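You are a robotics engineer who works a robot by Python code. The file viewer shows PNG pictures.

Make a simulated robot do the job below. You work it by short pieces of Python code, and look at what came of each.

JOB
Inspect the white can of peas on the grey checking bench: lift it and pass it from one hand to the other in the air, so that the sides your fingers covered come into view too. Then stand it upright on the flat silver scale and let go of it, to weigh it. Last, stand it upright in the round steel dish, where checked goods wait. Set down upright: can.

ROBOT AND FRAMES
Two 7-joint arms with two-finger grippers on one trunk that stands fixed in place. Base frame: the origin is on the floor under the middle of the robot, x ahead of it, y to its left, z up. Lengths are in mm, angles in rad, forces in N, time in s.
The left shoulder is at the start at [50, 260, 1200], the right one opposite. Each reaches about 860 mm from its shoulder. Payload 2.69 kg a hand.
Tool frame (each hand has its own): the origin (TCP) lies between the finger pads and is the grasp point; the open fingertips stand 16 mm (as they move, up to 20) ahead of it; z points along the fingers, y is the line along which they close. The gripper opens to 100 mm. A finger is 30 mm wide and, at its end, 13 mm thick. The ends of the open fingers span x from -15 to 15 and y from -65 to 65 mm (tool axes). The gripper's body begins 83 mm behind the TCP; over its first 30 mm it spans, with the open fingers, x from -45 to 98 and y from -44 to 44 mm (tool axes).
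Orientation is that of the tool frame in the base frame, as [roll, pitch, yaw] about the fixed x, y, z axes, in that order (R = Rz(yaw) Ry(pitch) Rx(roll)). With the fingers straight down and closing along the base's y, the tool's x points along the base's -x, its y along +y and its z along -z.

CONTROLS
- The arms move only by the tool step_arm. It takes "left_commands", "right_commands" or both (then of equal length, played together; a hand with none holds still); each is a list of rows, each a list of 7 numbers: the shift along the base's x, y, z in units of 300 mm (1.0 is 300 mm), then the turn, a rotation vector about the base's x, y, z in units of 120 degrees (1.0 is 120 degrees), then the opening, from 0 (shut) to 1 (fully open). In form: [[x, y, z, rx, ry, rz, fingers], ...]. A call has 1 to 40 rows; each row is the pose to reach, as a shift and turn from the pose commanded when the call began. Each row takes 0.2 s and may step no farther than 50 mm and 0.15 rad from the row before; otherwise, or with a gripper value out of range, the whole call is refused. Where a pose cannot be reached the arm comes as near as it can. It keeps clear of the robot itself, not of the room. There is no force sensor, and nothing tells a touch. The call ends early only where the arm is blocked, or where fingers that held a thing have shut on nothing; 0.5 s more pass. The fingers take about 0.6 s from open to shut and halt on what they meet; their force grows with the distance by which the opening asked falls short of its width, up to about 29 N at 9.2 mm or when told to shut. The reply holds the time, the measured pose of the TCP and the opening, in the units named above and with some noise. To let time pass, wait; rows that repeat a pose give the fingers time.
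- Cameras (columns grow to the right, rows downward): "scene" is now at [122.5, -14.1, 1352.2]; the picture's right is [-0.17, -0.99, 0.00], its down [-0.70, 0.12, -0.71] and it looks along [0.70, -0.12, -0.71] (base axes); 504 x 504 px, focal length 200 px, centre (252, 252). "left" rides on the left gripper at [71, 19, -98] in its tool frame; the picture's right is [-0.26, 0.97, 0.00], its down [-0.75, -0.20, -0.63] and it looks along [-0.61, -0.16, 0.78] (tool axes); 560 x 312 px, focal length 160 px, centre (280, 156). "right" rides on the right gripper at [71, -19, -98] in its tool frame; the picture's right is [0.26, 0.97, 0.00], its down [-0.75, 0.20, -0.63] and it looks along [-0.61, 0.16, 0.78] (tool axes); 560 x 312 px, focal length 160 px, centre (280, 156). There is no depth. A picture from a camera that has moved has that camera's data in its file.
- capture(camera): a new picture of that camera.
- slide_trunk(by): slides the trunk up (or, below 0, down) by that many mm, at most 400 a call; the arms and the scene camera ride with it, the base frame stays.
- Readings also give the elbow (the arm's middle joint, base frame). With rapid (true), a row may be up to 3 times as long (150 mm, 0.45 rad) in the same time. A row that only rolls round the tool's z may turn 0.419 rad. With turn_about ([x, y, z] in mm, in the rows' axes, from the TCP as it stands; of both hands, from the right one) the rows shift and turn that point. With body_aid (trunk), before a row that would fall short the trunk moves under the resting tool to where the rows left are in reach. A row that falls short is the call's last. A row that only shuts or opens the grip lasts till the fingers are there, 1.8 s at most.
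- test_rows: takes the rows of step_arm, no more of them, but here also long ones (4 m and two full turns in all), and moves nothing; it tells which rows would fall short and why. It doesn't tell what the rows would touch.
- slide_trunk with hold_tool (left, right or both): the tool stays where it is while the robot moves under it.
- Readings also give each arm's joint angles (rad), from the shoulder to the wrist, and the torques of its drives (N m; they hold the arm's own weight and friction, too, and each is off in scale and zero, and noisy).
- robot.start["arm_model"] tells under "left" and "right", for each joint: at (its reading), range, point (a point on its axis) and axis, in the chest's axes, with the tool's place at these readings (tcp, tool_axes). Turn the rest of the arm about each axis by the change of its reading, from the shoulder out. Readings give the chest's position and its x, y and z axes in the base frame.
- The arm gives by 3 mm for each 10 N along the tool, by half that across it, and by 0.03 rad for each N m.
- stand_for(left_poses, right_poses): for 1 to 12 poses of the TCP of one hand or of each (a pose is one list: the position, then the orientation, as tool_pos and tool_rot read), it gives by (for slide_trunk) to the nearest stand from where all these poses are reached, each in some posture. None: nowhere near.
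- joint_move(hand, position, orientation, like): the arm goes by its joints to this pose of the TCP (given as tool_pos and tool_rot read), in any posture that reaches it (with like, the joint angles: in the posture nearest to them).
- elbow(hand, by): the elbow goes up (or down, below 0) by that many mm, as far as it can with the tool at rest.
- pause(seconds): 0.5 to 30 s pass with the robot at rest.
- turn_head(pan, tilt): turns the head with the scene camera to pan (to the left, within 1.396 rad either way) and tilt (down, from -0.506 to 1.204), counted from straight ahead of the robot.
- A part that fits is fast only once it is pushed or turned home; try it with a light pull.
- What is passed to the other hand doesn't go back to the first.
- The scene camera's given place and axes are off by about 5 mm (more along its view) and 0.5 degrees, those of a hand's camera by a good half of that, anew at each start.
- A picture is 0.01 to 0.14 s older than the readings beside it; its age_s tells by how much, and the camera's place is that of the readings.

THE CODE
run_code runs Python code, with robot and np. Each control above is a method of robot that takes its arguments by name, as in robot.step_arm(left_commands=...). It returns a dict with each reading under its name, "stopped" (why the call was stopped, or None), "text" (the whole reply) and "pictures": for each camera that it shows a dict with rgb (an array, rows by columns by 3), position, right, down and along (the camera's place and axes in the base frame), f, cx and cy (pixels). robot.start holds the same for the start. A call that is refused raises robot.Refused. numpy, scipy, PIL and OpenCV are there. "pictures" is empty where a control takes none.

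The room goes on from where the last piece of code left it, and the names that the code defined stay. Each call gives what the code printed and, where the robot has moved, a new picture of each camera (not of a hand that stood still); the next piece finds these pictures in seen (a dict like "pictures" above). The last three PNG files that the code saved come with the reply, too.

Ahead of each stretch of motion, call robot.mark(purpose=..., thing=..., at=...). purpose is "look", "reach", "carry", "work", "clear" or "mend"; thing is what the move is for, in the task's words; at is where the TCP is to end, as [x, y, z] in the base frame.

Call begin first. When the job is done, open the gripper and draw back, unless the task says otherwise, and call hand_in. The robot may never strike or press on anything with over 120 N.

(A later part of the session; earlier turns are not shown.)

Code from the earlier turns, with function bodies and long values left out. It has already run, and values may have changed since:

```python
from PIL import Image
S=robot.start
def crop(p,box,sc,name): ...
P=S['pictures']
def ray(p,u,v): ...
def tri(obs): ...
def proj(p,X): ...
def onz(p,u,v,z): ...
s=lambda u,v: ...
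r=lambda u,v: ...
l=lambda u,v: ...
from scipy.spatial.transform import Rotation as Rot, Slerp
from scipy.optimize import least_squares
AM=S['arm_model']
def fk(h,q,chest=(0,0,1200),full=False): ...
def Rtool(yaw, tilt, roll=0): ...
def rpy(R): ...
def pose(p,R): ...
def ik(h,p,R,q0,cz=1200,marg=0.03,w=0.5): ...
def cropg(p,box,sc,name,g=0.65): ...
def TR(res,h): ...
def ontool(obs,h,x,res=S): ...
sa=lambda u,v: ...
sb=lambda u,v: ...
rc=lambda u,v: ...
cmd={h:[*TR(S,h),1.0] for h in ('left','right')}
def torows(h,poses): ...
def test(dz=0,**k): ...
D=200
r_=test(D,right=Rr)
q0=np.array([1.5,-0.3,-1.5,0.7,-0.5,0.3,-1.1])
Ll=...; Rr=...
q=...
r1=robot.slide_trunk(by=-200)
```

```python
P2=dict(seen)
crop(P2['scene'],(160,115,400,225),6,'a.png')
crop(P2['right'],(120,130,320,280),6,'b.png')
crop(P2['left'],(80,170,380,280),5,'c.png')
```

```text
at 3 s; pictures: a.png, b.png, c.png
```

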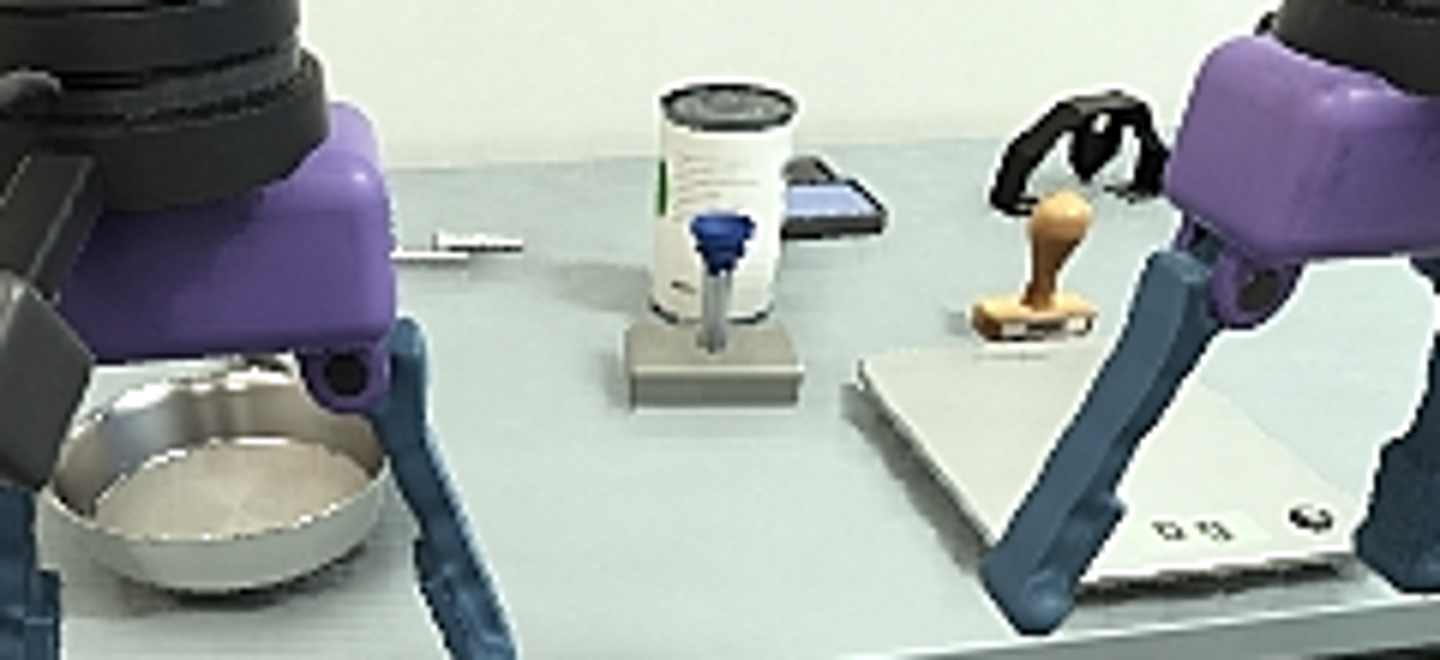

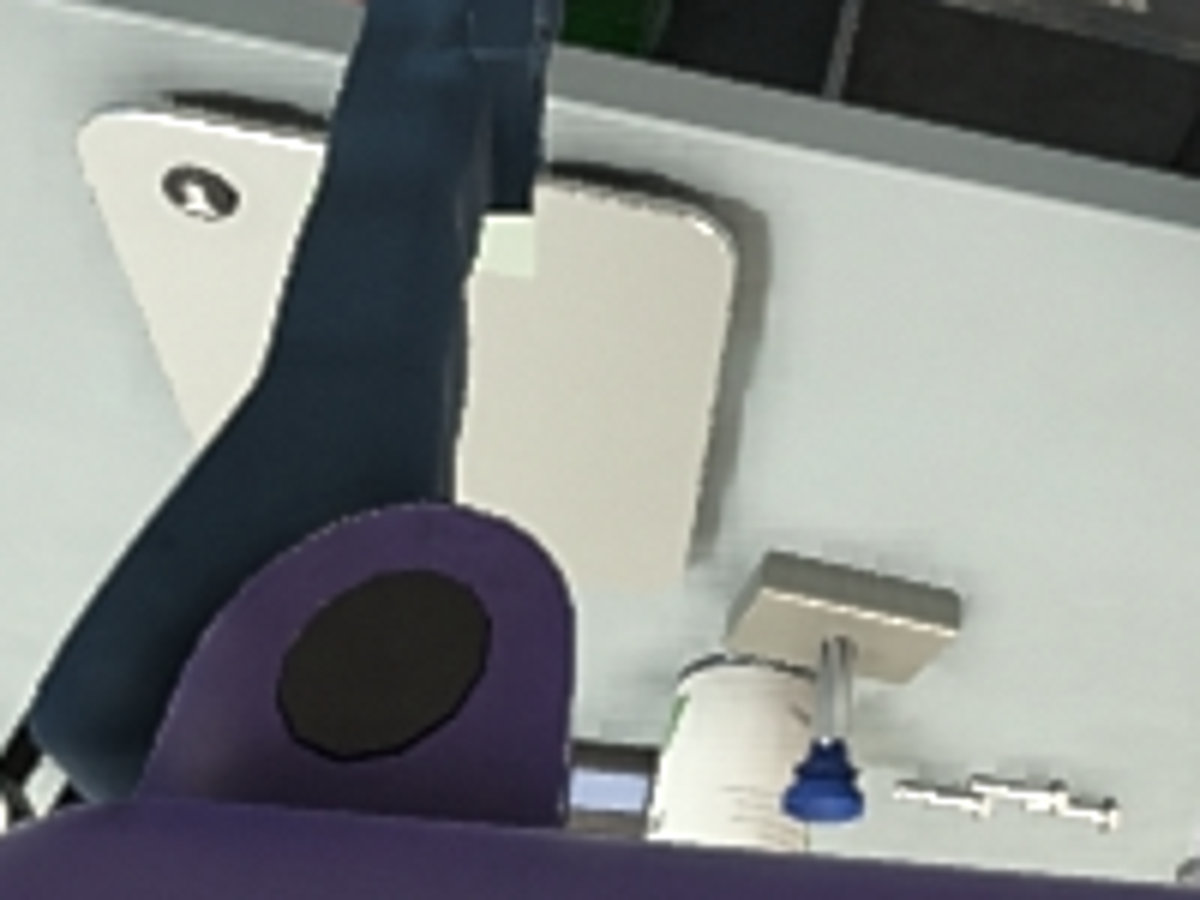

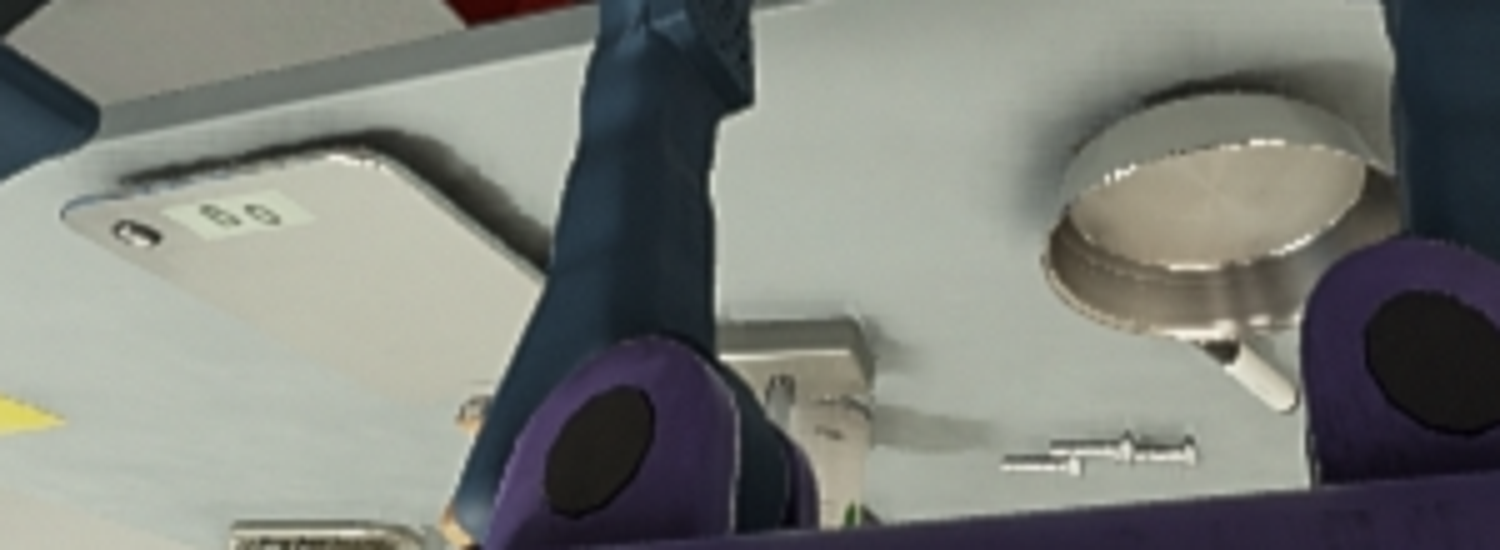

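```python
for PP in (P,P2):
    for k in PP: PP[k]['name']=k
s2=lambda u,v:(P2['scene'],160+u/6,115+v/6)
r2=lambda u,v:(P2['right'],120+u/6,130+v/6)
l2=lambda u,v:(P2['left'],80+u/5,170+v/5)
OBS={'cantop':[s(636,176),r(481,817),l(647,692),s2(729,107)],
'knobtop':[s(630,300),r(565,683),l(629,555),s2(723,226),r2(823,805)],
'st_fl_t':[s(556,403),r(660,588),l(712,440),s2(628,370),r2(960,627),l2(855,354)],
'st_fr_t':[s(696,403),r(518,545),l(569,445),s2(804,368),r2(762,588)],
'st_fl_b':[s(557,424),r(658,570),l(711,420),s2(633,408),r2(958,592),l2(853,317)],
'st_fr_b':[s(694,425),r(523,526),l(572,425),s2(798,404),r2(767,550)],
'stem':[s(625,376),r(571,597),l(648,478),s2(712,346),r2(837,643),l2(782,378)],
'd0':[s(977,583),r(345,224),l(231,266),s2(1169,530),l2(262,215)],
'dg':[s(1013,583),r(301,205),l(192,269),s2(1216,531),l2(219,215)],
'button':[s(1090,571),l(120,289),s2(1312,518),r2(200,193),l2(137,234)],
'dish':[s(246,550),l(1015,243),s2(240,503),l2(1222,192)],
'penw':[s(203,315),r(900,778),l(1103,520),l2(1288,403)],
'wood':[s(911,270),r(196,630),s2(1061,217)],
'screwR':[s(468,245),r(611,788),l(842,612),s2(523,245),r2(895,791),l2(1001,466)],
}
def corr(p,c):
    B=np.column_stack([p['right'],p['down'],p['along']]);B2=B@Rot.from_rotvec(c[:3]).as_matrix()
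    q=dict(p);q.update(position=p['position']+B@c[3:],right=B2[:,0],down=B2[:,1],along=B2[:,2]);return q
CAL={}
def ba(extra=None):
    names=list(OBS);cams=['scene','right','left']
    x0=np.r_[np.zeros(18),np.concatenate([tri(OBS[n])[0] for n in names])]
    sig=np.r_[[.007]*3,4,4,7,[.004]*3,2,2,3.5,[.004]*3,2,2,3.5]
    def f(x):
        C={c:x[6*i:6*i+6] for i,c in enumerate(cams)};res=[x[:18]/sig]
        for j,n in enumerate(names):
            for p,u,v in OBS[n]: res.append((proj(corr(p,C[p['name']]),x[18+3*j:21+3*j])-[u,v])/0.4)
        if extra:
            for p,u,v,X,sg in extra: res.append((proj(corr(p,C[p['name']]),X)-[u,v])/sg)
        return np.concatenate(res)
    so=least_squares(f,x0,x_scale=np.r_[sig,np.ones(len(x0)-18)*3],loss='soft_l1')
    cov=np.linalg.inv(so.jac.T@so.jac);sd=np.sqrt(np.diag(cov))
    for i,c in enumerate(cams): CAL[c]=so.x[6*i:6*i+6];print(c,np.degrees(CAL[c][:3]).round(2),CAL[c][3:].round(1))
    for j,n in enumerate(names): print(n,so.x[18+3*j:21+3*j].round(1),sd[18+3*j:21+3*j].round(1))
    print('rms',np.sqrt(np.mean(so.fun[18:]**2))*.4)
ba()
cc=lambda p:corr(p,CAL[p['name']])
```

```text
scene [ 0.08 -0.03  0.1 ] [-3.9  0.4 -1. ]
right [ 0.05  0.09 -0.07] [0.3 2.6 2.7]
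left [-0.31 -0.1   0.18] [-3.6 -1.4 -1.2]
cantop [ 831.7 -228.8  966.5] [4.4 2.9 3.3]
knobtop [ 729.7 -201.1  940.8] [3.6 2.6 3. ]
st_fl_t [ 712.2 -152.   878.5] [3.5 2.6 3. ]
st_fr_t [ 695.7 -239.7  878.4] [3.9 2.6 3.3]
st_fl_b [ 710.6 -153.9  861.4] [3.7 2.6 3. ]
st_fr_b [ 695.5 -239.8  861.6] [3.7 2.6 3.1]
stem [ 731.5 -202.   879.8] [3.7 2.6 3. ]
d0 [ 521.5 -346.   878.4] [3.  2.5 2.9]
dg [ 517.7 -365.4  878.2] [3.  2.6 2.8]
button [ 519.8 -411.8  878.5] [3.2 2.7 2.9]
dish [613.1  47.  877.9] [4.7 2.6 3.6]
penw [863.5  68.9 871.9] [4.9 3.1 3.4]
wood [ 758.2 -400.1  923.8] [4.7 3.3 3.7]
screwR [ 934.5 -130.9  867.5] [5.1 3.  3.4]
rms 0.2912832421236361
at 3 s; pictures: none, as the robot has not moved
```

```python
from scipy.interpolate import PchipInterpolator
def prof(n,ramp=0.25):
    t=(np.arange(400)+.5)/400
    v=np.minimum(1,np.minimum(t,1-t)/ramp);v=np.sin(v*np.pi/2)
    c=np.r_[0,np.cumsum(v)];c/=c[-1]
    return np.interp(np.arange(1,n+1)/n,np.linspace(0,1,401),c)
def bez(ctrl,n,ramp=0.25):
    # control points: x,y,z,yaw,tilt,grip
    from math import comb
    C=np.array(ctrl,float);m=len(C)-1;out=[]
    for u in prof(n,ramp):
        w=sum(comb(m,i)*u**i*(1-u)**(m-i)*C[i] for i in range(m+1))
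        out.append((w[:3],Rtool(w[3],w[4]),float(np.clip(w[5],0,1))))
    return out
def steps(h,poses):
    pp=[cmd[h]]+list(poses)
    return max(np.linalg.norm(np.array(a[0])-b[0]) for a,b in zip(pp,pp[1:])).round(1),round(max(Rot.from_matrix(a[1]@b[1].T).magnitude() for a,b in zip(pp,pp[1:])),3)
def go(**k):
    res=robot.step_arm(**{h+'_commands':torows(h,v) for h,v in k.items()})
    for h,v in k.items():
        cmd[h]=[np.array(v[-1][0],float),v[-1][1],v[-1][2]]
        T,R=TR(res,h);print(h,'err',(T-cmd[h][0]).round(1),Rot.from_matrix(R@cmd[h][1].T).as_rotvec().round(3))
    print('stopped',res['stopped']);print(res['text']);return res
cmd['left']=[np.array([375.6,22.6,968.3]),Rtool(180,90),1.0]
cmd['right']=[np.array([373.4,-243.0,971.8]),TR(r1,'right')[1],1.0]
path=bez([[373.4,-243,971.8,180,90,1],[540,-300,1040,101,60,1],[764,-257,1009,22,30,1]],27,0.2)
print(steps('right',path));tt=test(right=path);print(tt['text'])
if 'every row is in reach' in tt['text']:
    robot.mark(purpose="reach",thing="white can of peas",at=[833,-229,942])
    r2_=go(right=path)
```

```text
(np.float64(18.8), 0.128)
every row is in reach
right err [ 1.  -0.3 -0.7] [0.003 0.001 0.003]
stopped None
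t: 8.8
left_tool_pos: [375.7, 22.6, 968.2]
left_tool_rot: [3.141, 0.0, -3.141]
left_grip_width: 100.0
left_joint angles: [2.014, 0.304, -1.52, 1.785, -1.117, 1.653, -1.628]
left_joint torques: [13.96, 1.92, 7.79, -0.85, 0.08, 0.1, -0.04]
left_elbow: [339.9, 337.7, 1136.9]
right_tool_pos: [765.0, -257.3, 1008.3]
right_tool_rot: [-3.136, -1.047, 0.382]
right_grip_width: 99.9
right_joint angles: [1.932, 0.668, -1.868, 1.164, -1.398, 0.578, 0.134]
right_joint torques: [18.15, -2.56, 7.52, -0.93, -0.44, -0.82, 0.17]
right_elbow: [307.0, -450.4, 1092.3]
right joints allow a turn about the tool's z of: [3.316, -3.142]
trunk travel left (down, up): [-58.0, 265.0]
chest position: [-0.6, 0.5, 999.6]
chest axes: [[1.0, 0.0, 0.0], [0.0, 1.0, 0.0], [0.0, 0.0, 1.0]]
head pan, tilt: [-0.169, 0.787]
at 9 s; pictures: scene, right
```

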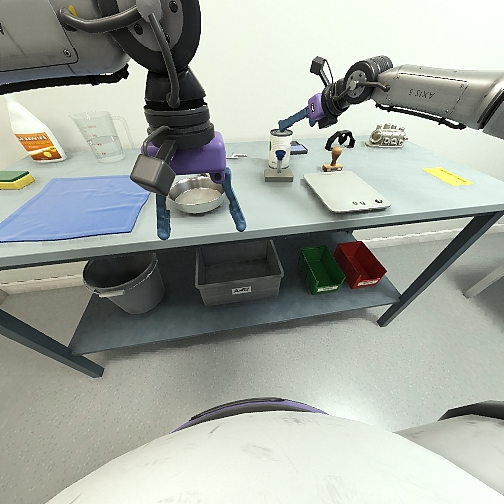

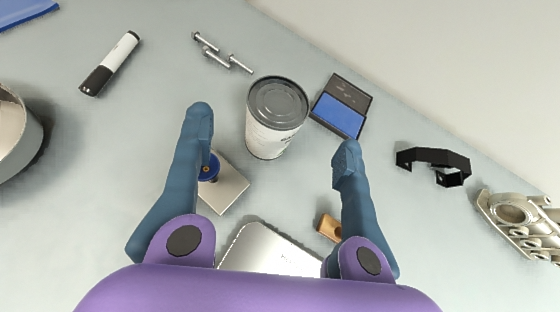

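```python
def grab():
    d={k:dict(v) for k,v in seen.items()}
    for k in d: d[k]['name']=k
    return d
P3=grab()
crop(P3['right'],(180,50,340,220),7,'a.png')
crop(P3['scene'],(250,80,400,220),8,'b.png')
```

```text
at 9 s; pictures: a.png, b.png
```

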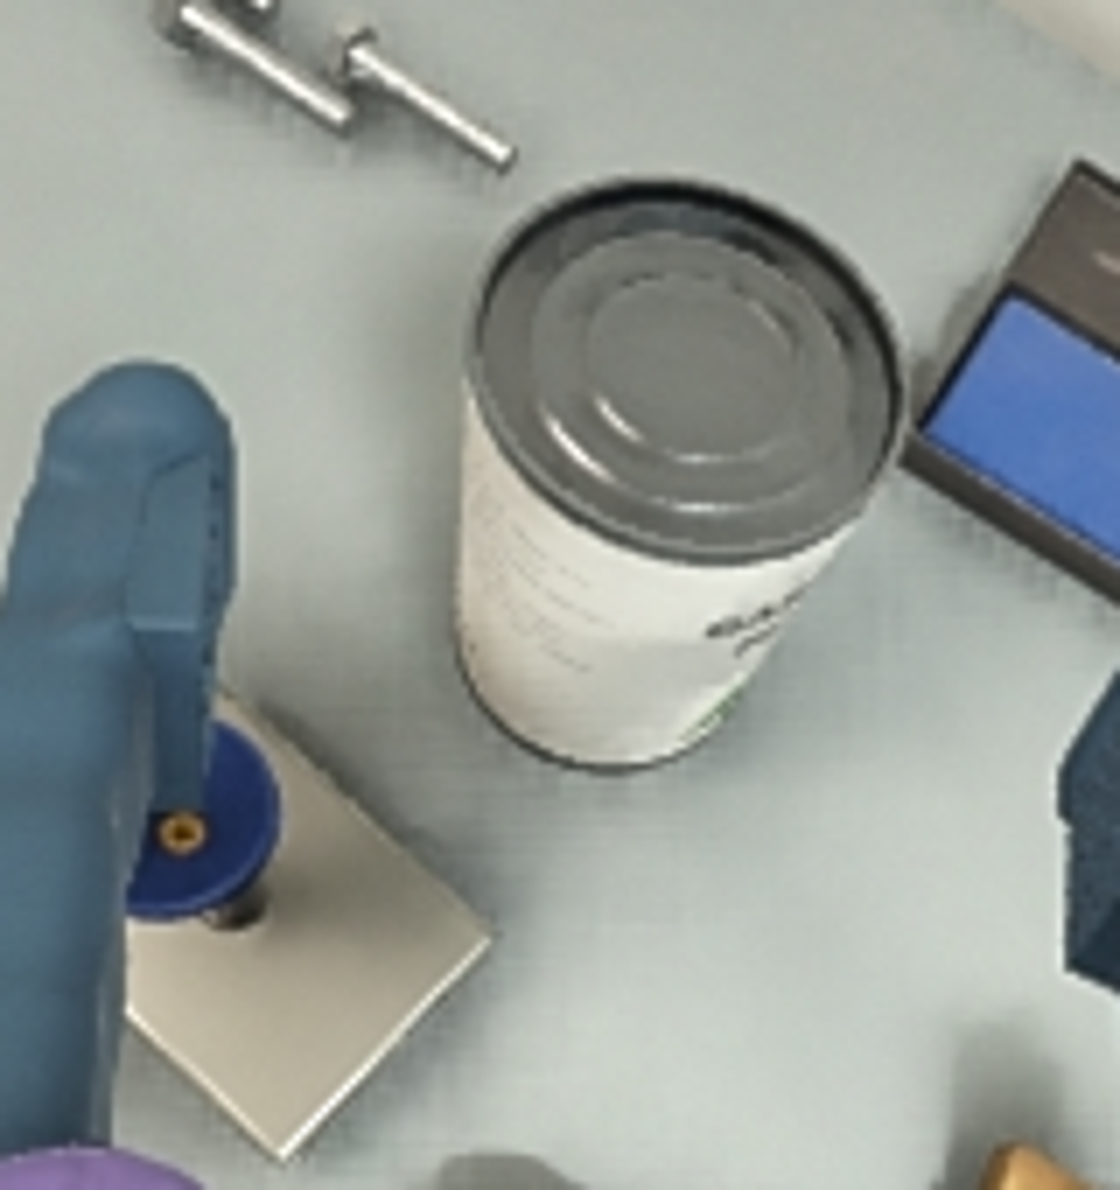

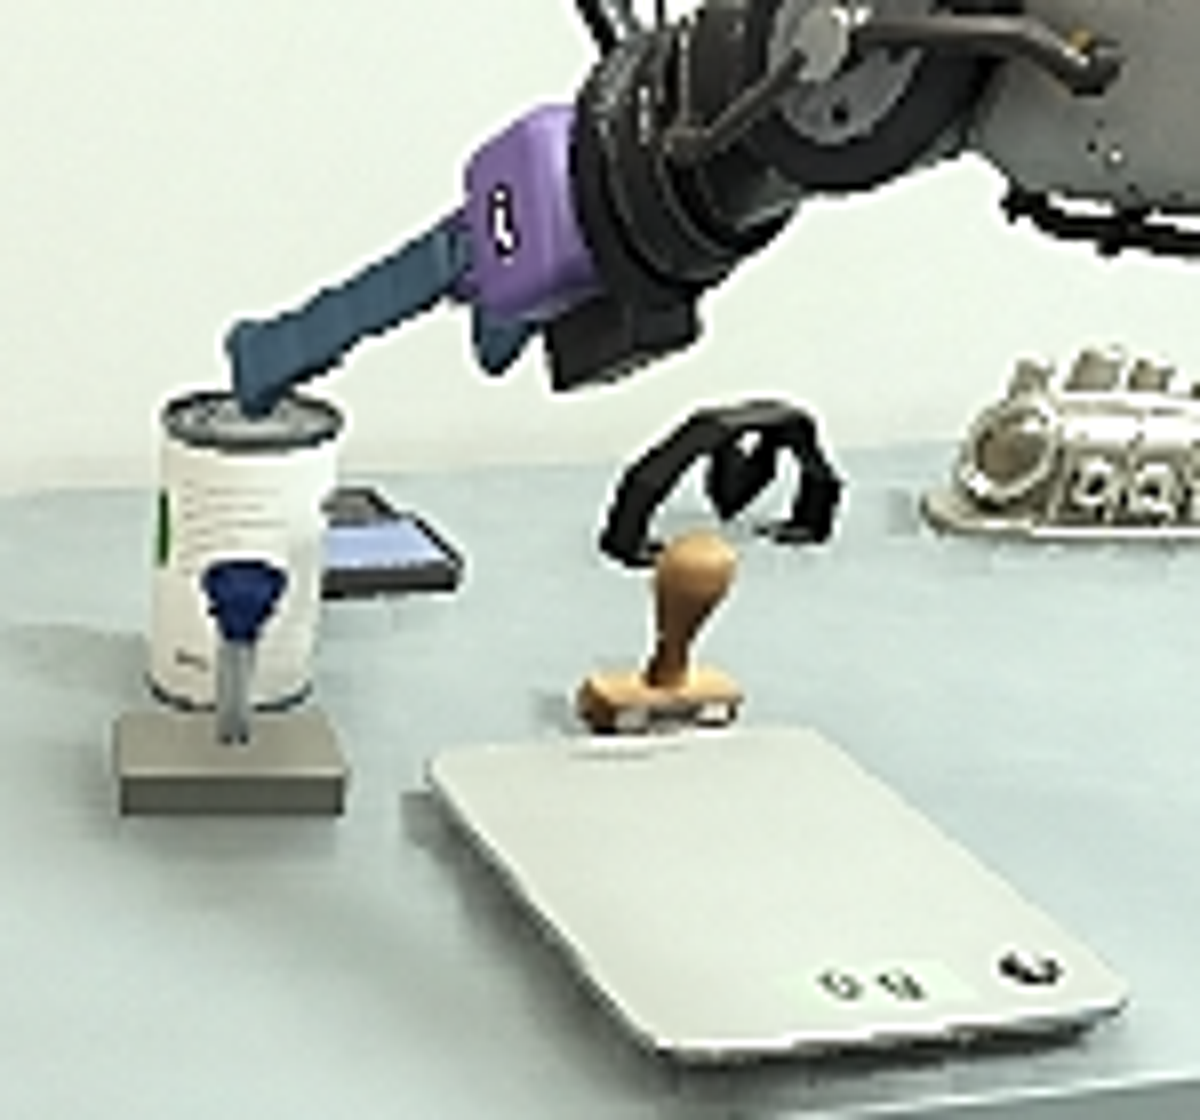

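```python
r3=lambda u,v:(P3['right'],180+u/7,50+v/7)
s3=lambda u,v:(P3['scene'],250+u/8,80+v/8)
OBS['cantop'].append(r3(694,360));OBS['knobtop'].append(r3(182,832));OBS['st_fr_t'].append(r3(282,1162));OBS['screwR'].append(r3(513,162))
ba()
def circ(c,rad,n=180,ax=np.array([0,0,1.])):
    a=np.linspace(0,2*np.pi,n);e1=np.cross([0,1,0],ax);e1/=np.linalg.norm(e1);e2=np.cross(ax,e1)
    return np.array(c)+rad*(np.outer(np.cos(a),e1)+np.outer(np.sin(a),e2))
def dcurve(o,pts):
    q=proj(cc(o[0]),pts);a=q[:-1];d=q[1:]-a;w=np.array(o[1:])-a
    t=np.clip((w*d).sum(1)/((d*d).sum(1)+1e-12),0,1);e=w-d*t[:,None];i=np.argmin((e*e).sum(1))
    return np.linalg.norm(e[i])*np.sign(d[i,0]*e[i,1]-d[i,1]*e[i,0])
sA=lambda u,v:(P['scene'],250+u/16,175+v/16);rA=lambda u,v:(P['right'],225+u/14,160+v/14);lA=lambda u,v:(P['left'],220+u/14,170+v/14)
top=[r3(*a) for a in [(467,350),(490,258),(560,194),(650,175),(760,200),(860,280),(906,390),(880,485),(815,545),(730,566),(630,548),(540,495),(485,420)]]+[s3(*a) for a in [(161,420),(345,418),(255,450),(210,392)]]+[sA(*a) for a in [(274,225),(566,240),(425,314),(400,152)]]+[rA(*a) for a in [(210,780),(494,795),(360,872),(345,703)]]+[lA(*a) for a in [(255,770),(385,700),(400,850)]]
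bot=[r3(*a) for a in [(455,640),(480,705),(530,752),(605,774),(670,760)]]+[s3(*a) for a in [(152,690),(190,709),(270,710),(310,692)]]+[sA(*a) for a in [(262,622),(320,662),(460,665),(520,625)]]+[rA(*a) for a in [(310,378),(395,362),(470,380)]]+[r2(*a) for a in [(690,665),(735,654)]]
def f(x): return [dcurve(o,circ([x[0],x[1],x[2]],x[4])) for o in top]+[dcurve(o,circ([x[0],x[1],x[3]],x[4])) for o in bot]
so=least_squares(f,[833,-229,966,860,37],diff_step=1e-5);print(so.x.round(1),so.fun.round(1))
```

```text
scene [ 0.16 -0.06  0.08] [-3.3  0.9 -1.3]
right [-0.07  0.09 -0.05] [-0.2  2.1  2.9]
left [-0.38 -0.08  0.17] [-3.9 -1.7 -1.5]
cantop [ 831.3 -228.2  967.7] [2.4 0.9 3. ]
knobtop [ 729.5 -202.7  940.9] [2.  0.9 2.8]
st_fl_t [ 712.8 -152.3  878.8] [2.4 0.9 3. ]
st_fr_t [ 694.4 -239.   880.3] [1.7 0.7 3. ]
st_fl_b [ 711.4 -154.3  861.6] [2.6 1.  2.9]
st_fr_b [ 696.2 -240.2  861.7] [2.6 1.  3. ]
stem [ 732.1 -202.4  880. ] [2.6 1.  2.8]
d0 [ 521.6 -346.2  878.9] [1.9 1.3 2.7]
dg [ 517.8 -365.6  878.6] [1.9 1.4 2.7]
button [ 519.7 -412.   878.8] [2.1 1.5 2.8]
dish [613.4  46.9 878.1] [4.2 1.3 3.6]
penw [864.6  68.9 872.2] [4.  1.6 3.4]
wood [ 758.5 -400.4  924.4] [4.  2.  3.5]
screwR [ 938.4 -131.2  867.4] [2.7 1.1 3.1]
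rms 0.3360482798861486
[ 831.6 -228.3  968.   862.5   37.3] [-0.4 -0.3  0.5  0.7  0.5 -0.2 -0.5 -0.7  0.1  0.6  0.4  0.4 -0.1 -0.2
  0.4  0.6  0.4 -0.5 -0.1  0.5  0.5 -0.4 -0.8  0.4  0.1 -0.5  0.5  0.3
 -0.4 -0.4 -0.1  0.  -0.3 -0.3 -0.2 -0.2  0.3 -0.1  0.1  0.2  0.3  0.3
  0.  -0.2  0.3  0.2]
at 9 s; pictures: none, as the robot has not moved
```

```python
path=bez([[764,-257,1009,22,30,1],[832,-228,945.5,22,30,1]],8,0.4)
path.append((path[-1][0],path[-1][1],0.0))
print(steps('right',path));tt=test(right=path);print(tt['text'])
if 'every row is in reach' in tt['text']:
    robot.mark(purpose="reach",thing="white can of peas",at=[832,-228,945.5])
    r3_=go(right=path)
```

```text
(np.float64(17.2), 0.0)
every row is in reach
right err [-0.3  0.6 -1.1] [0.003 0.001 0.004]
stopped None
t: 11.8
left_tool_pos: [375.5, 22.7, 968.1]
left_tool_rot: [3.141, 0.0, -3.141]
left_grip_width: 100.0
left_joint angles: [2.014, 0.304, -1.52, 1.787, -1.117, 1.653, -1.628]
left_joint torques: [14.08, 2.49, 7.93, -0.94, 0.09, 0.2, 0.09]
left_elbow: [338.9, 340.2, 1137.9]
right_tool_pos: [831.7, -227.4, 944.4]
right_tool_rot: [-3.135, -1.047, 0.382]
right_grip_width: 77.2
right_joint angles: [1.707, 0.414, -1.738, 0.733, -1.269, 0.546, -0.15]
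right_joint torques: [18.97, -1.58, 5.01, 0.03, -0.18, -0.18, 0.1]
right_elbow: [357.8, -372.1, 1038.1]
right joints allow a turn about the tool's z of: [3.665, -2.793]
trunk travel left (down, up): [-58.0, 265.0]
chest position: [-0.7, 0.6, 999.6]
chest axes: [[1.0, 0.0, 0.0002], [0.0, 1.0, -0.0001], [-0.0002, 0.0001, 1.0]]
head pan, tilt: [-0.169, 0.787]
at 12 s; pictures: scene, right
```

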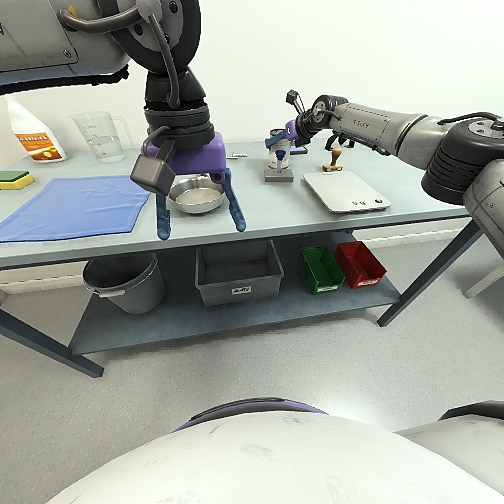

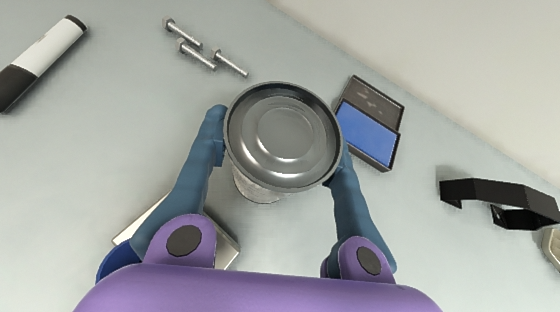

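```python
P4=grab()
from PIL import ImageDraw
def overlay(p,box,sc,name,curves,g=0.8):
    a=(255*(p['rgb']/255.)**g).astype(np.uint8)
    im=Image.fromarray(a).crop(box); im=im.resize((im.width*sc,im.height*sc),Image.BICUBIC);d=ImageDraw.Draw(im)
    for c in curves:
        for q in (proj(cc(p),np.atleast_2d(c))-box[:2])*sc: d.ellipse([q[0]-1.5,q[1]-1.5,q[0]+1.5,q[1]+1.5],fill=(255,0,0))
    im.save(name)
cv=[circ([831.6,-228.3,968],37.3,48),circ([831.6,-228.3,862.5],37.3,48)]
overlay(P4['right'],(180,40,380,220),6,'a.png',cv)
overlay(P4['scene'],(250,100,340,195),12,'b.png',cv)
```

```text
at 12 s; pictures: a.png, b.png
```

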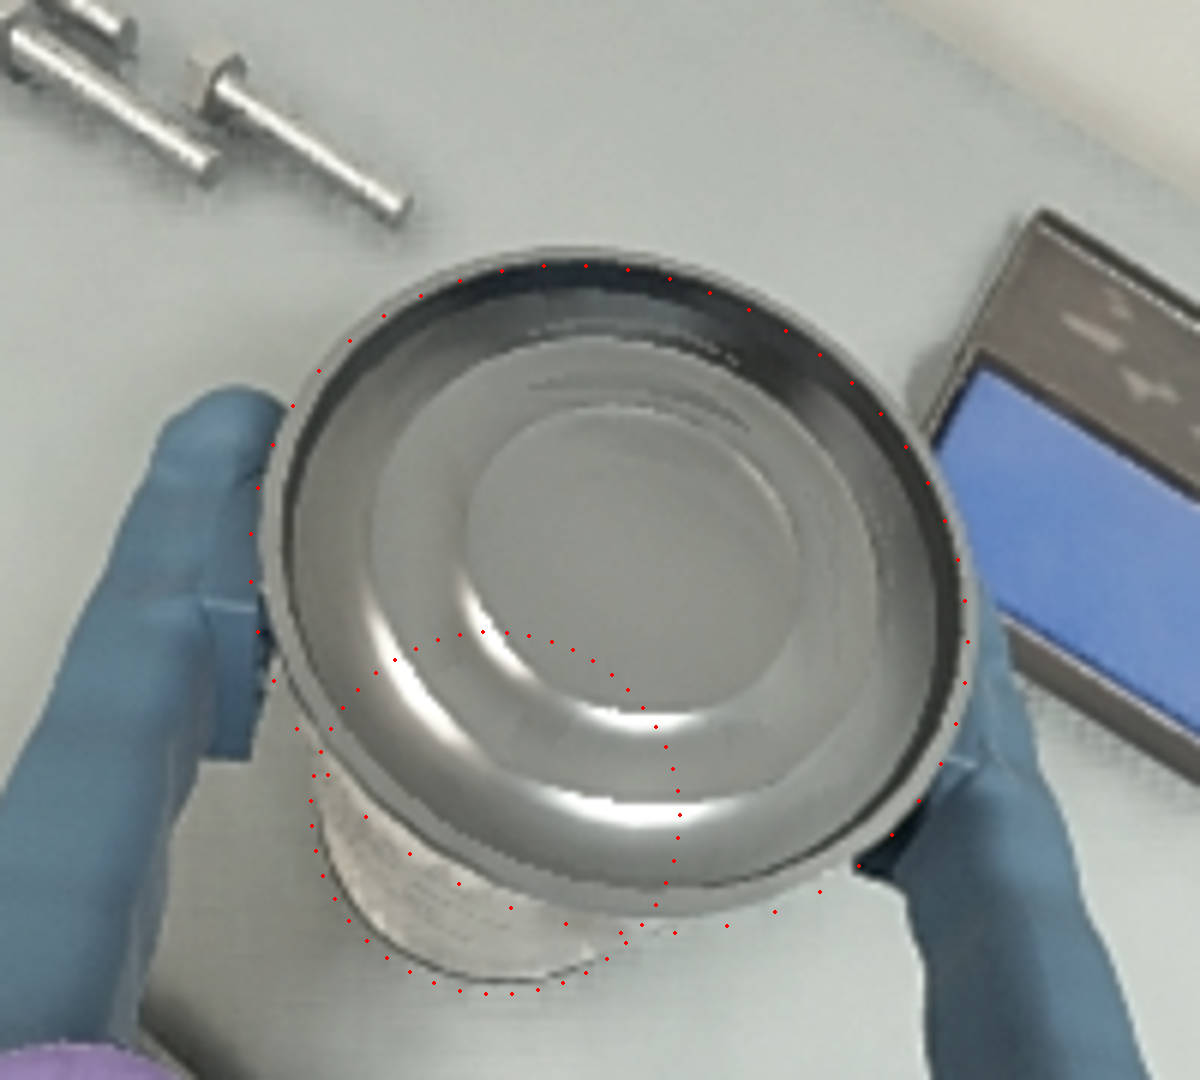

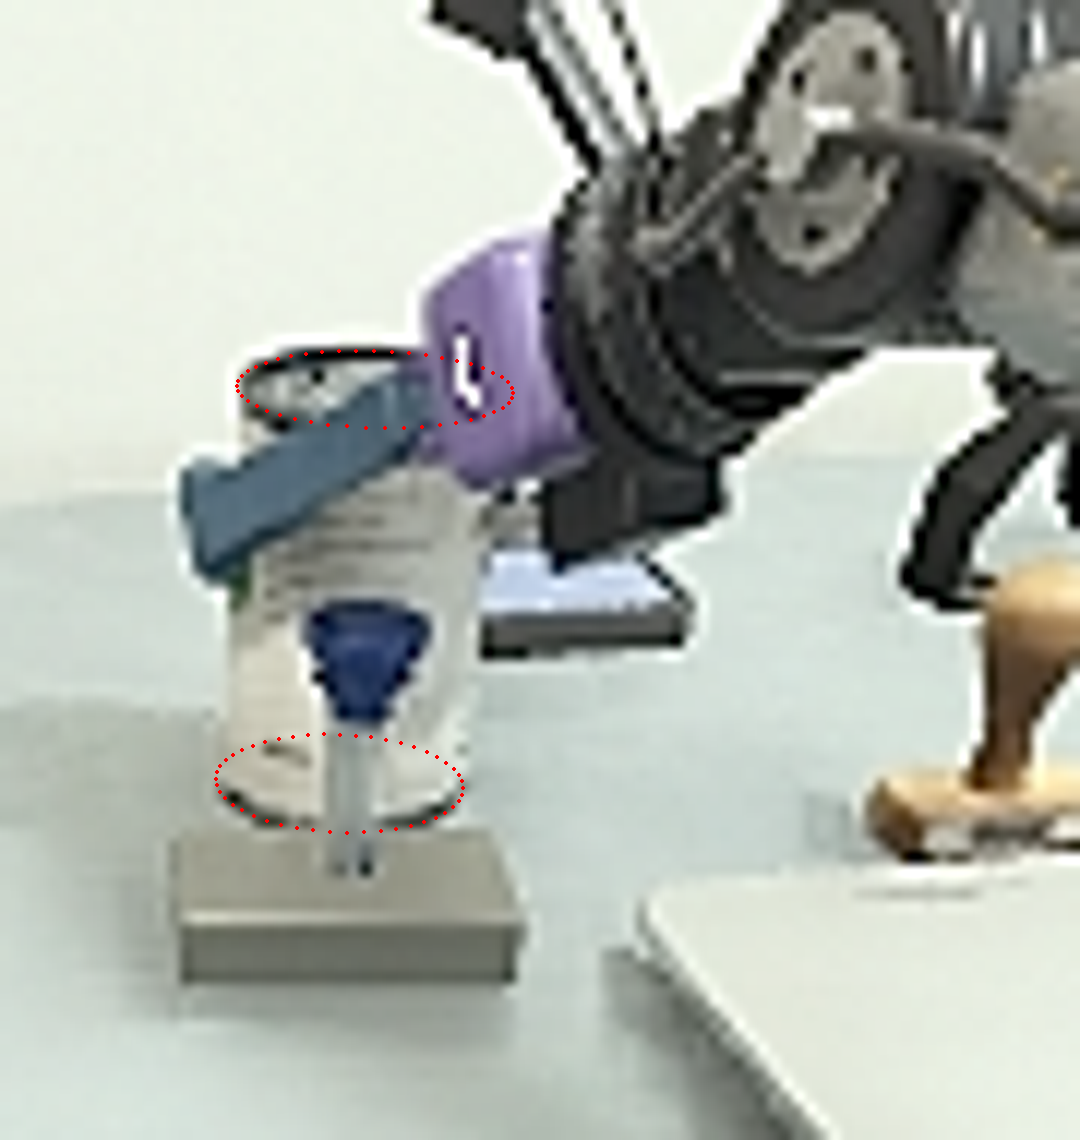

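```python
n=24
pr=bez([[832,-228,945.5,22,30,0],[832,-228,1040,22,30,0],[825,-226,1100,24,30,0],[720,-187,1075,34,30,0],[620,-150,1065,40,30,0]],n,0.25)
pl=bez([[375.6,22.6,968.3,180,90,1],[440,50,1030,245,51.5,1],[552.5,-69.6,1028,310,13,1]],n,0.22)
print([(round(np.hypot(p[0]-729.5,p[1]+202.7)-55),round(p[2]-84-943)) for p,_,_ in pr])
print(steps('right',pr),steps('left',pl));tt=test(right=pr,left=pl);print(tt['text'])
if 'every row is in reach' in tt['text']:
    robot.mark(purpose="carry",thing="white can of peas",at=[620,-150,1065])
    r4_=go(right=pr,left=pl)
```

```text
[(51, -79), (51, -72), (50, -61), (50, -47), (49, -32), (46, -17), (43, -4), (38, 8), (32, 19), (24, 27), (15, 34), (4, 40), (-8, 44), (-22, 47), (-36, 48), (-43, 49), (-32, 48), (-14, 46), (6, 45), (25, 42), (42, 40), (55, 39), (64, 38), (67, 38)]
(np.float64(20.4), 0.025) (np.float64(14.1), 0.131)
every row is in reach
right err [-0.9 -0.3 -0.3] [-0.     0.001  0.003]
left err [ 1.   1.4 -1.8] [-0.004 -0.    -0.003]
stopped None
t: 17.1
left_tool_pos: [553.5, -68.2, 1026.2]
left_tool_rot: [3.13, -1.347, -0.864]
left_grip_width: 100.0
left_joint angles: [2.562, 0.056, -2.536, 1.864, -0.583, -0.48, 0.086]
left_joint torques: [13.68, 4.19, 4.09, -4.3, 0.17, -0.74, -0.06]
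left_elbow: [243.7, 267.9, 1266.7]
right_tool_pos: [619.1, -150.3, 1064.7]
right_tool_rot: [-3.14, -1.046, 0.7]
right_grip_width: 77.2
right_joint angles: [2.098, 0.82, -1.787, 1.674, -1.395, 0.675, 0.225]
right_joint torques: [16.8, -3.61, 10.88, -2.93, -0.42, -1.46, 0.06]
right_elbow: [260.9, -489.1, 1115.2]
left joints allow a turn about the tool's z of: [3.142, -6.283]
right joints allow a turn about the tool's z of: [3.491, -3.142]
trunk travel left (down, up): [-58.0, 265.0]
chest position: [-0.4, 0.4, 1000.1]
chest axes: [[1.0, 0.0, -0.0004], [0.0, 1.0, 0.0002], [0.0004, -0.0002, 1.0]]
head pan, tilt: [-0.169, 0.787]
at 17 s; pictures: scene, right, left
```

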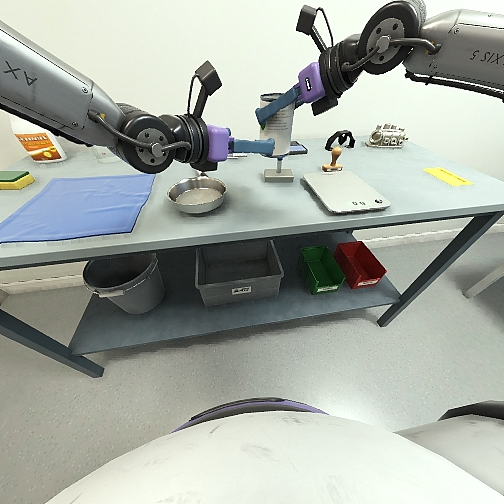

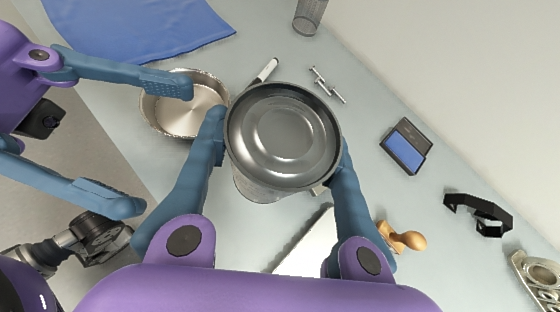

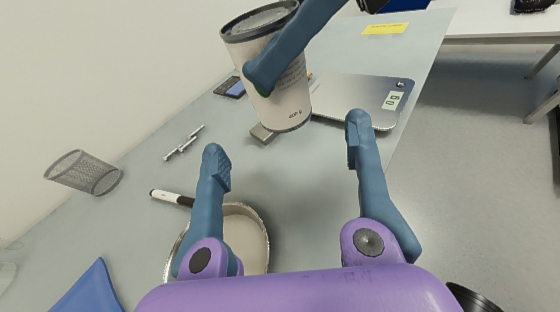

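```python
P5=grab()
T3,R3=TR(r3_,'right');T4,R4=TR(r4_,'right')
mv=lambda X:(np.array(X)-T3)@R3@R4.T+T4
ct=mv([833.3,-228,968]);cb=mv([833.3,-228,862.5]);print(ct,cb)
cv=[circ(ct,37,48),circ(cb,37,48)]
overlay(P5['left'],(200,0,420,160),6,'a.png',cv)
overlay(P5['scene'],(200,50,350,200),7,'b.png',cv)
overlay(P5['right'],(120,40,380,220),5,'c.png',cv)
```

```text
[ 620.78718882 -150.31661035 1088.30154906] [ 620.87603122 -150.58673835  982.80193229]
at 17 s; pictures: a.png, b.png, c.png
```

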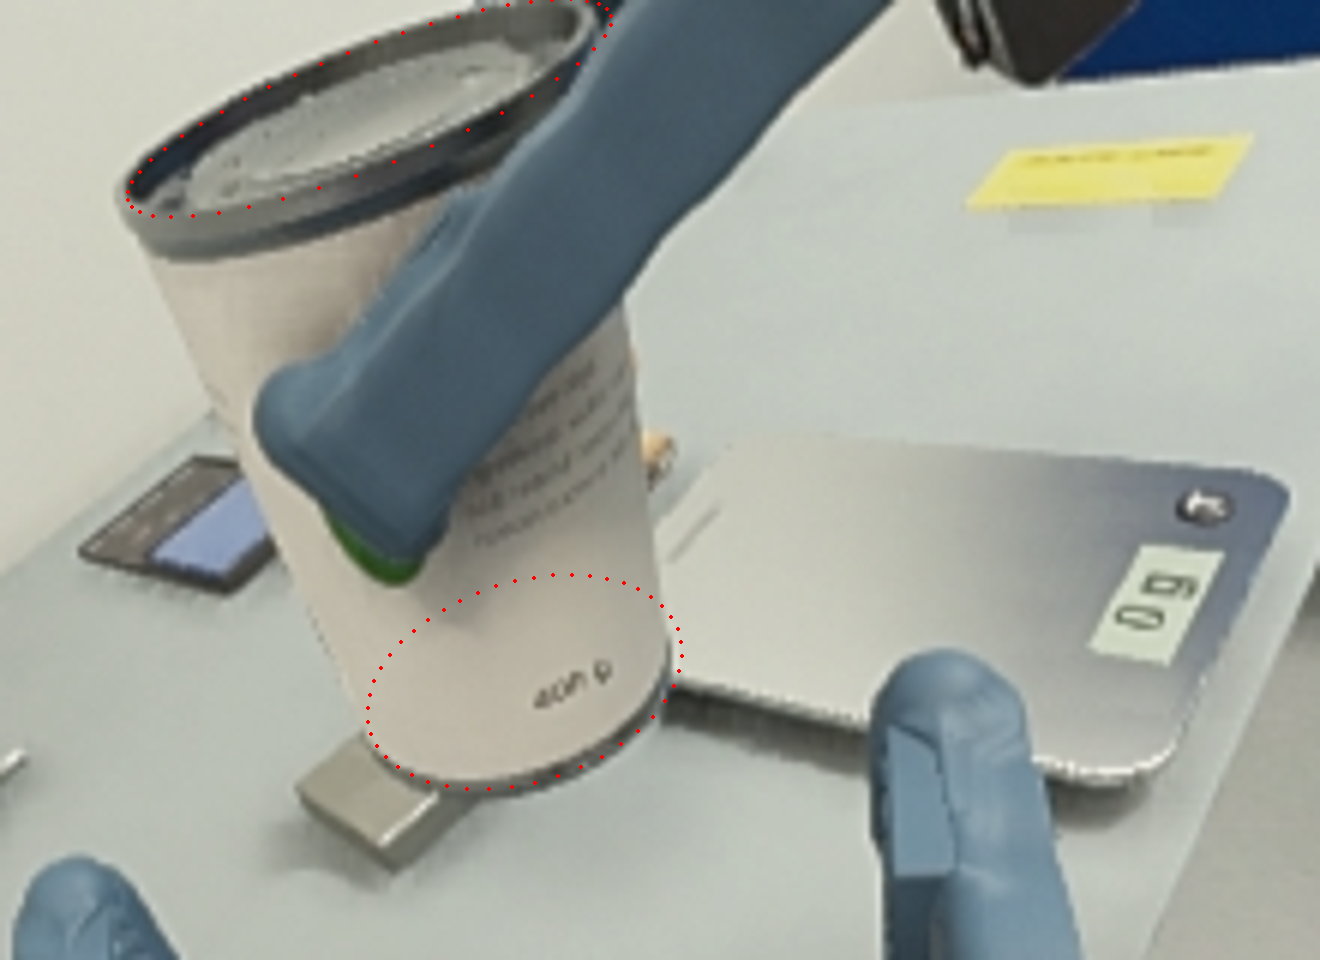

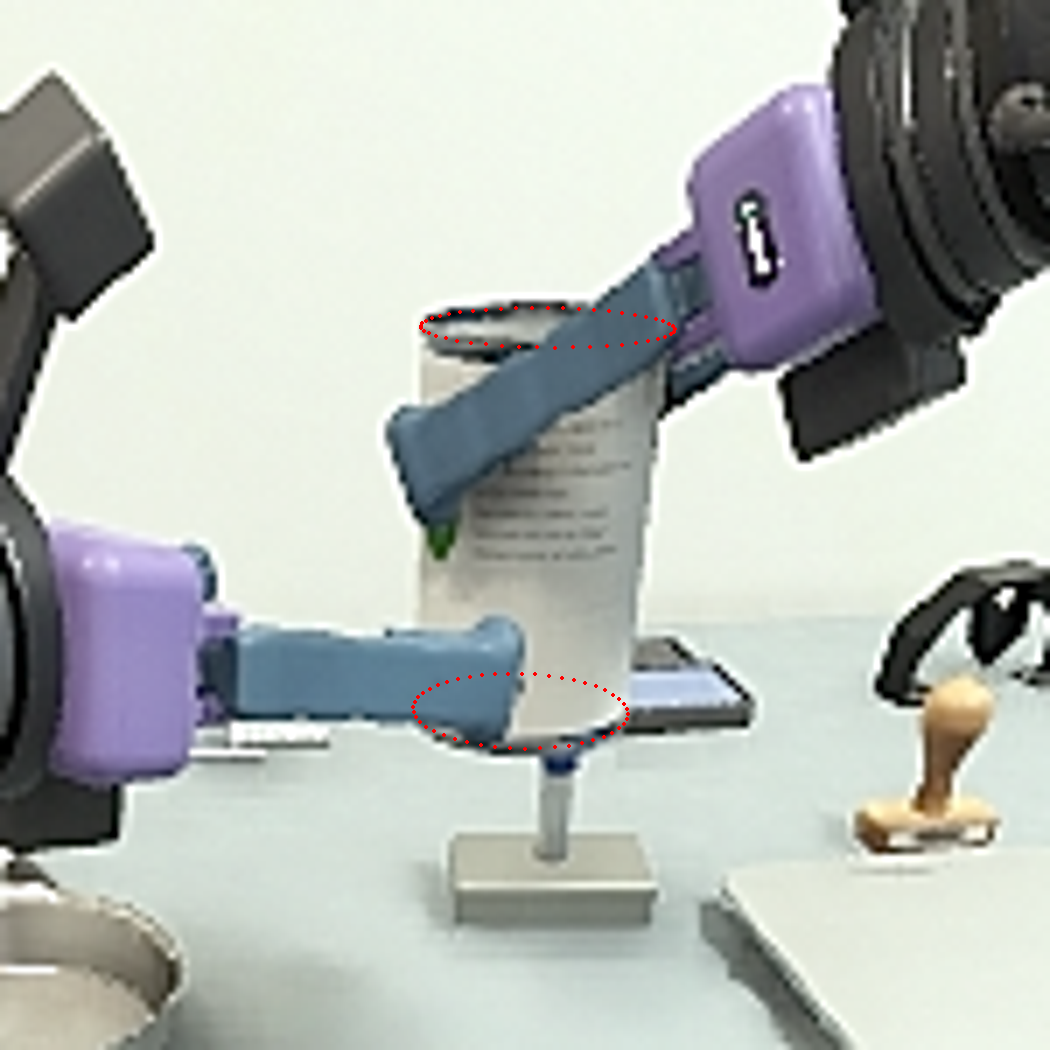

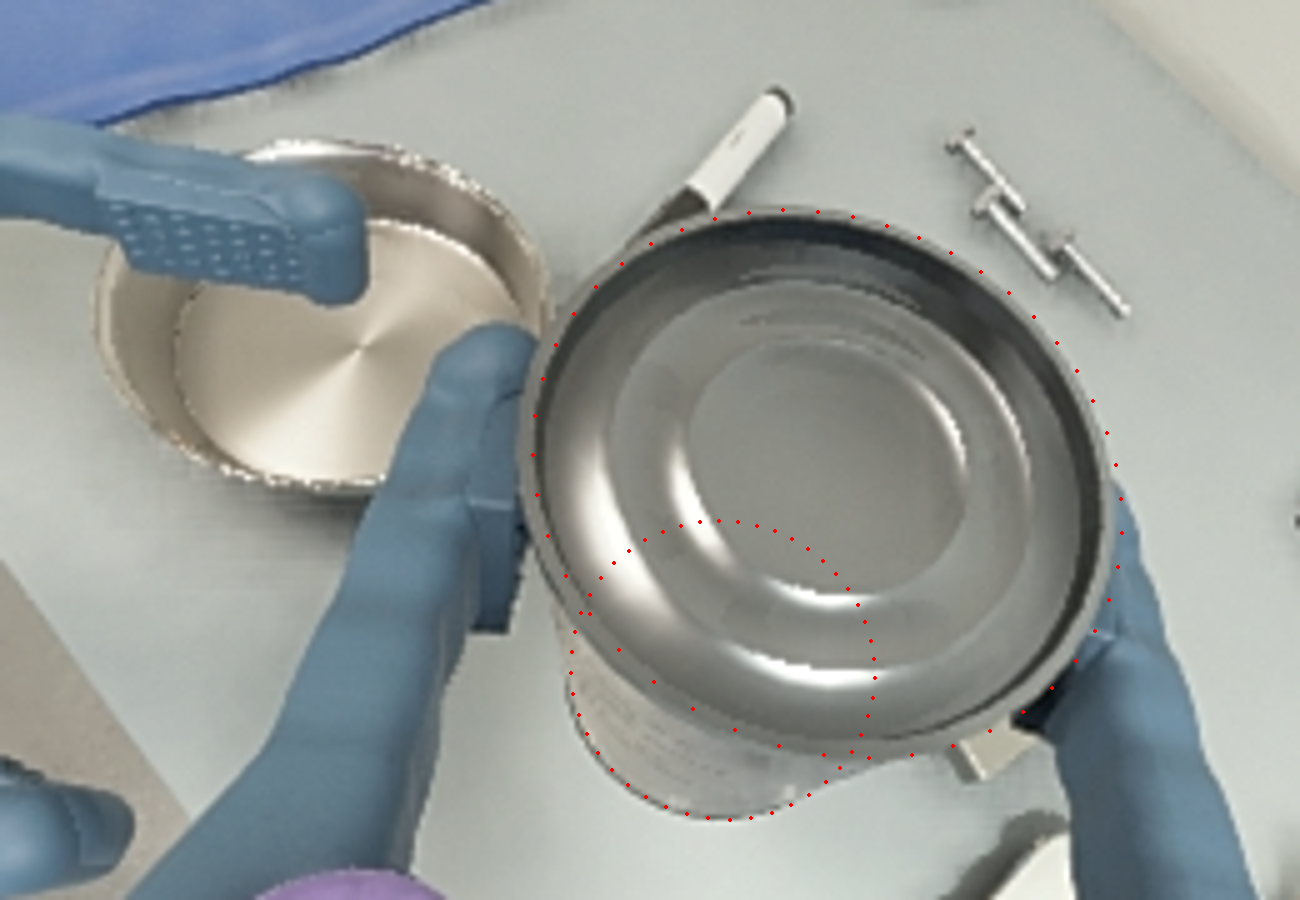

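```python
l5=lambda u,v:(P5['left'],200+u/6,v/6);r5=lambda u,v:(P5['right'],120+u/5,40+v/5);r4=lambda u,v:(P4['right'],180+u/6,40+v/6)
OBS['d0'].append(l5(1140,618));OBS['dg'].append(l5(1172,587));OBS['button'].append(l5(1205,506));OBS['st_fl_t'].append(l5(384,843));OBS['st_fl_b'].append(l5(396,871))
OBS['dish'].append(r5(361,347));OBS['screwR']+= [r5(1128,315),r4(405,213),l5(24,757)]
ba()
hold=([620,-150,1065],Rtool(40,30),0)
for tgt in [(588,-338),(592,-343),(596,-348),(600,-353)]:
    Rr=[hold,([560,-200,1110],Rtool(40,30),1),([460,-480,1120],Rtool(20,30),1)]+[([460,-480,1120],Rtool(20,30),1)]*5
    Ll=[([620,-149,1029],Rtool(-50,13),1)]*3+[([tgt[0],tgt[1],950],Rtool(-59,13),.7),([tgt[0],tgt[1],925],Rtool(-59,13),.7),([tgt[0],tgt[1]+20,1010],Rtool(-59,13),.7),([615,47,1020],Rtool(-30,13),.7),([615,47,935],Rtool(-30,13),.7)]
    print(tgt,test(right=Rr,left=Ll)['text'])
```

```text
scene [ 0.14 -0.1   0.12] [-3.5  0.9  0.4]
right [-0.06  0.13  0.  ] [-0.5  2.2  4.6]
left [-0.27  0.04  0.19] [-4.  -1.  -0.9]
cantop [ 831.9 -228.1  966.2] [1.6 0.8 1.8]
knobtop [ 730.4 -202.5  939.6] [1.5 0.8 1.6]
st_fl_t [ 713.  -152.3  878. ] [1.7 0.7 1.7]
st_fr_t [ 695.1 -238.8  879.1] [1.  0.6 1.7]
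st_fl_b [ 714.2 -154.1  859.7] [1.9 0.8 1.7]
st_fr_b [ 697.7 -240.   860.1] [2.3 0.9 1.9]
stem [ 733.5 -202.1  878.5] [2.2 0.8 1.7]
d0 [ 522.9 -346.   877.1] [1.3 1.2 1.6]
dg [ 518.8 -365.1  877. ] [1.3 1.2 1.6]
button [ 520.9 -411.8  877.3] [1.4 1.2 1.5]
dish [619.4  47.6 874.1] [1.2 0.9 1.3]
penw [866.1  69.7 870.9] [3.7 1.3 2.4]
wood [ 759.6 -400.1  922.8] [3.8 2.  2.7]
screwR [ 942.1 -130.6  864.7] [1.7 0.8 1.7]
rms 0.3599667458689996
(588, -338) every row is in reach
(592, -343) every row is in reach
(596, -348) left hand would fall short: row 4, 5 (row 4: joint 2 at its end (1 is at the shoulder); short by 4.0 mm and 0.0 rad; another posture of the arm reaches the last pose; with body_aid the robot looks for a place from which the rows are in reach)
(600, -353) left hand would fall short: row 4, 5 (row 4: joint 2 at its end (1 is at the shoulder); short by 11.0 mm and 0.0 rad; another posture of the arm reaches the last pose; with body_aid the robot looks for a place from which the rows are in reach)
at 17 s; pictures: scene
```

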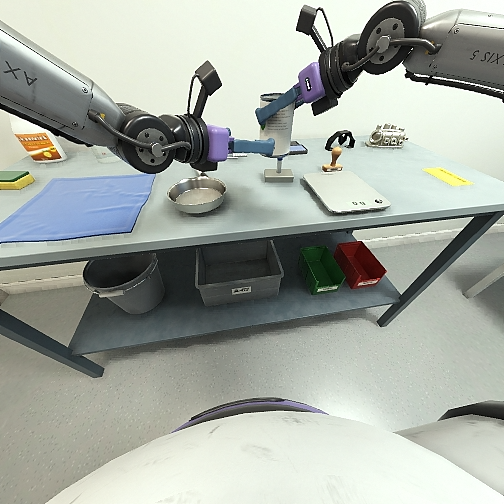

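```python
path=bez([[552.5,-69.6,1028,-50,13,1],[620.5,-149.6,1029.5,-50,13,1]],9,0.4)
path.append((path[-1][0],path[-1][1],0.0))
print(steps('left',path));tt=test(left=path);print(tt['text'])
if 'every row is in reach' in tt['text']:
    robot.mark(purpose="reach",thing="white can of peas",at=[620.5,-149.6,1029.5])
    r5_=go(left=path)
```

```text
(np.float64(16.4), 0.0)
every row is in reach
left err [ 1.3  0.2 -0.5] [-0.002  0.003 -0.003]
stopped None
t: 20.3
left_tool_pos: [621.8, -149.4, 1029.0]
left_tool_rot: [3.126, -1.343, -0.86]
left_grip_width: 75.8
left_joint angles: [2.3, -0.059, -2.372, 1.429, -0.482, -0.255, -0.091]
left_joint torques: [17.18, 6.16, 5.11, -5.92, 0.32, -1.11, 0.08]
left_elbow: [301.6, 224.4, 1209.8]
right_tool_pos: [619.2, -149.6, 1065.5]
right_tool_rot: [-3.14, -1.047, 0.698]
right_grip_width: 77.2
right_joint angles: [2.098, 0.819, -1.787, 1.672, -1.395, 0.675, 0.225]
right_joint torques: [17.05, -3.7, 9.84, -1.85, -0.38, -1.27, 0.26]
right_elbow: [260.9, -489.1, 1115.2]
left joints allow a turn about the tool's z of: [3.316, -6.283]
trunk travel left (down, up): [-58.0, 265.0]
chest position: [-0.3, 0.4, 1000.1]
chest axes: [[1.0, 0.0, -0.0005], [0.0, 1.0, 0.0001], [0.0005, -0.0001, 1.0]]
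head pan, tilt: [-0.169, 0.787]
at 20 s; pictures: scene, left
```

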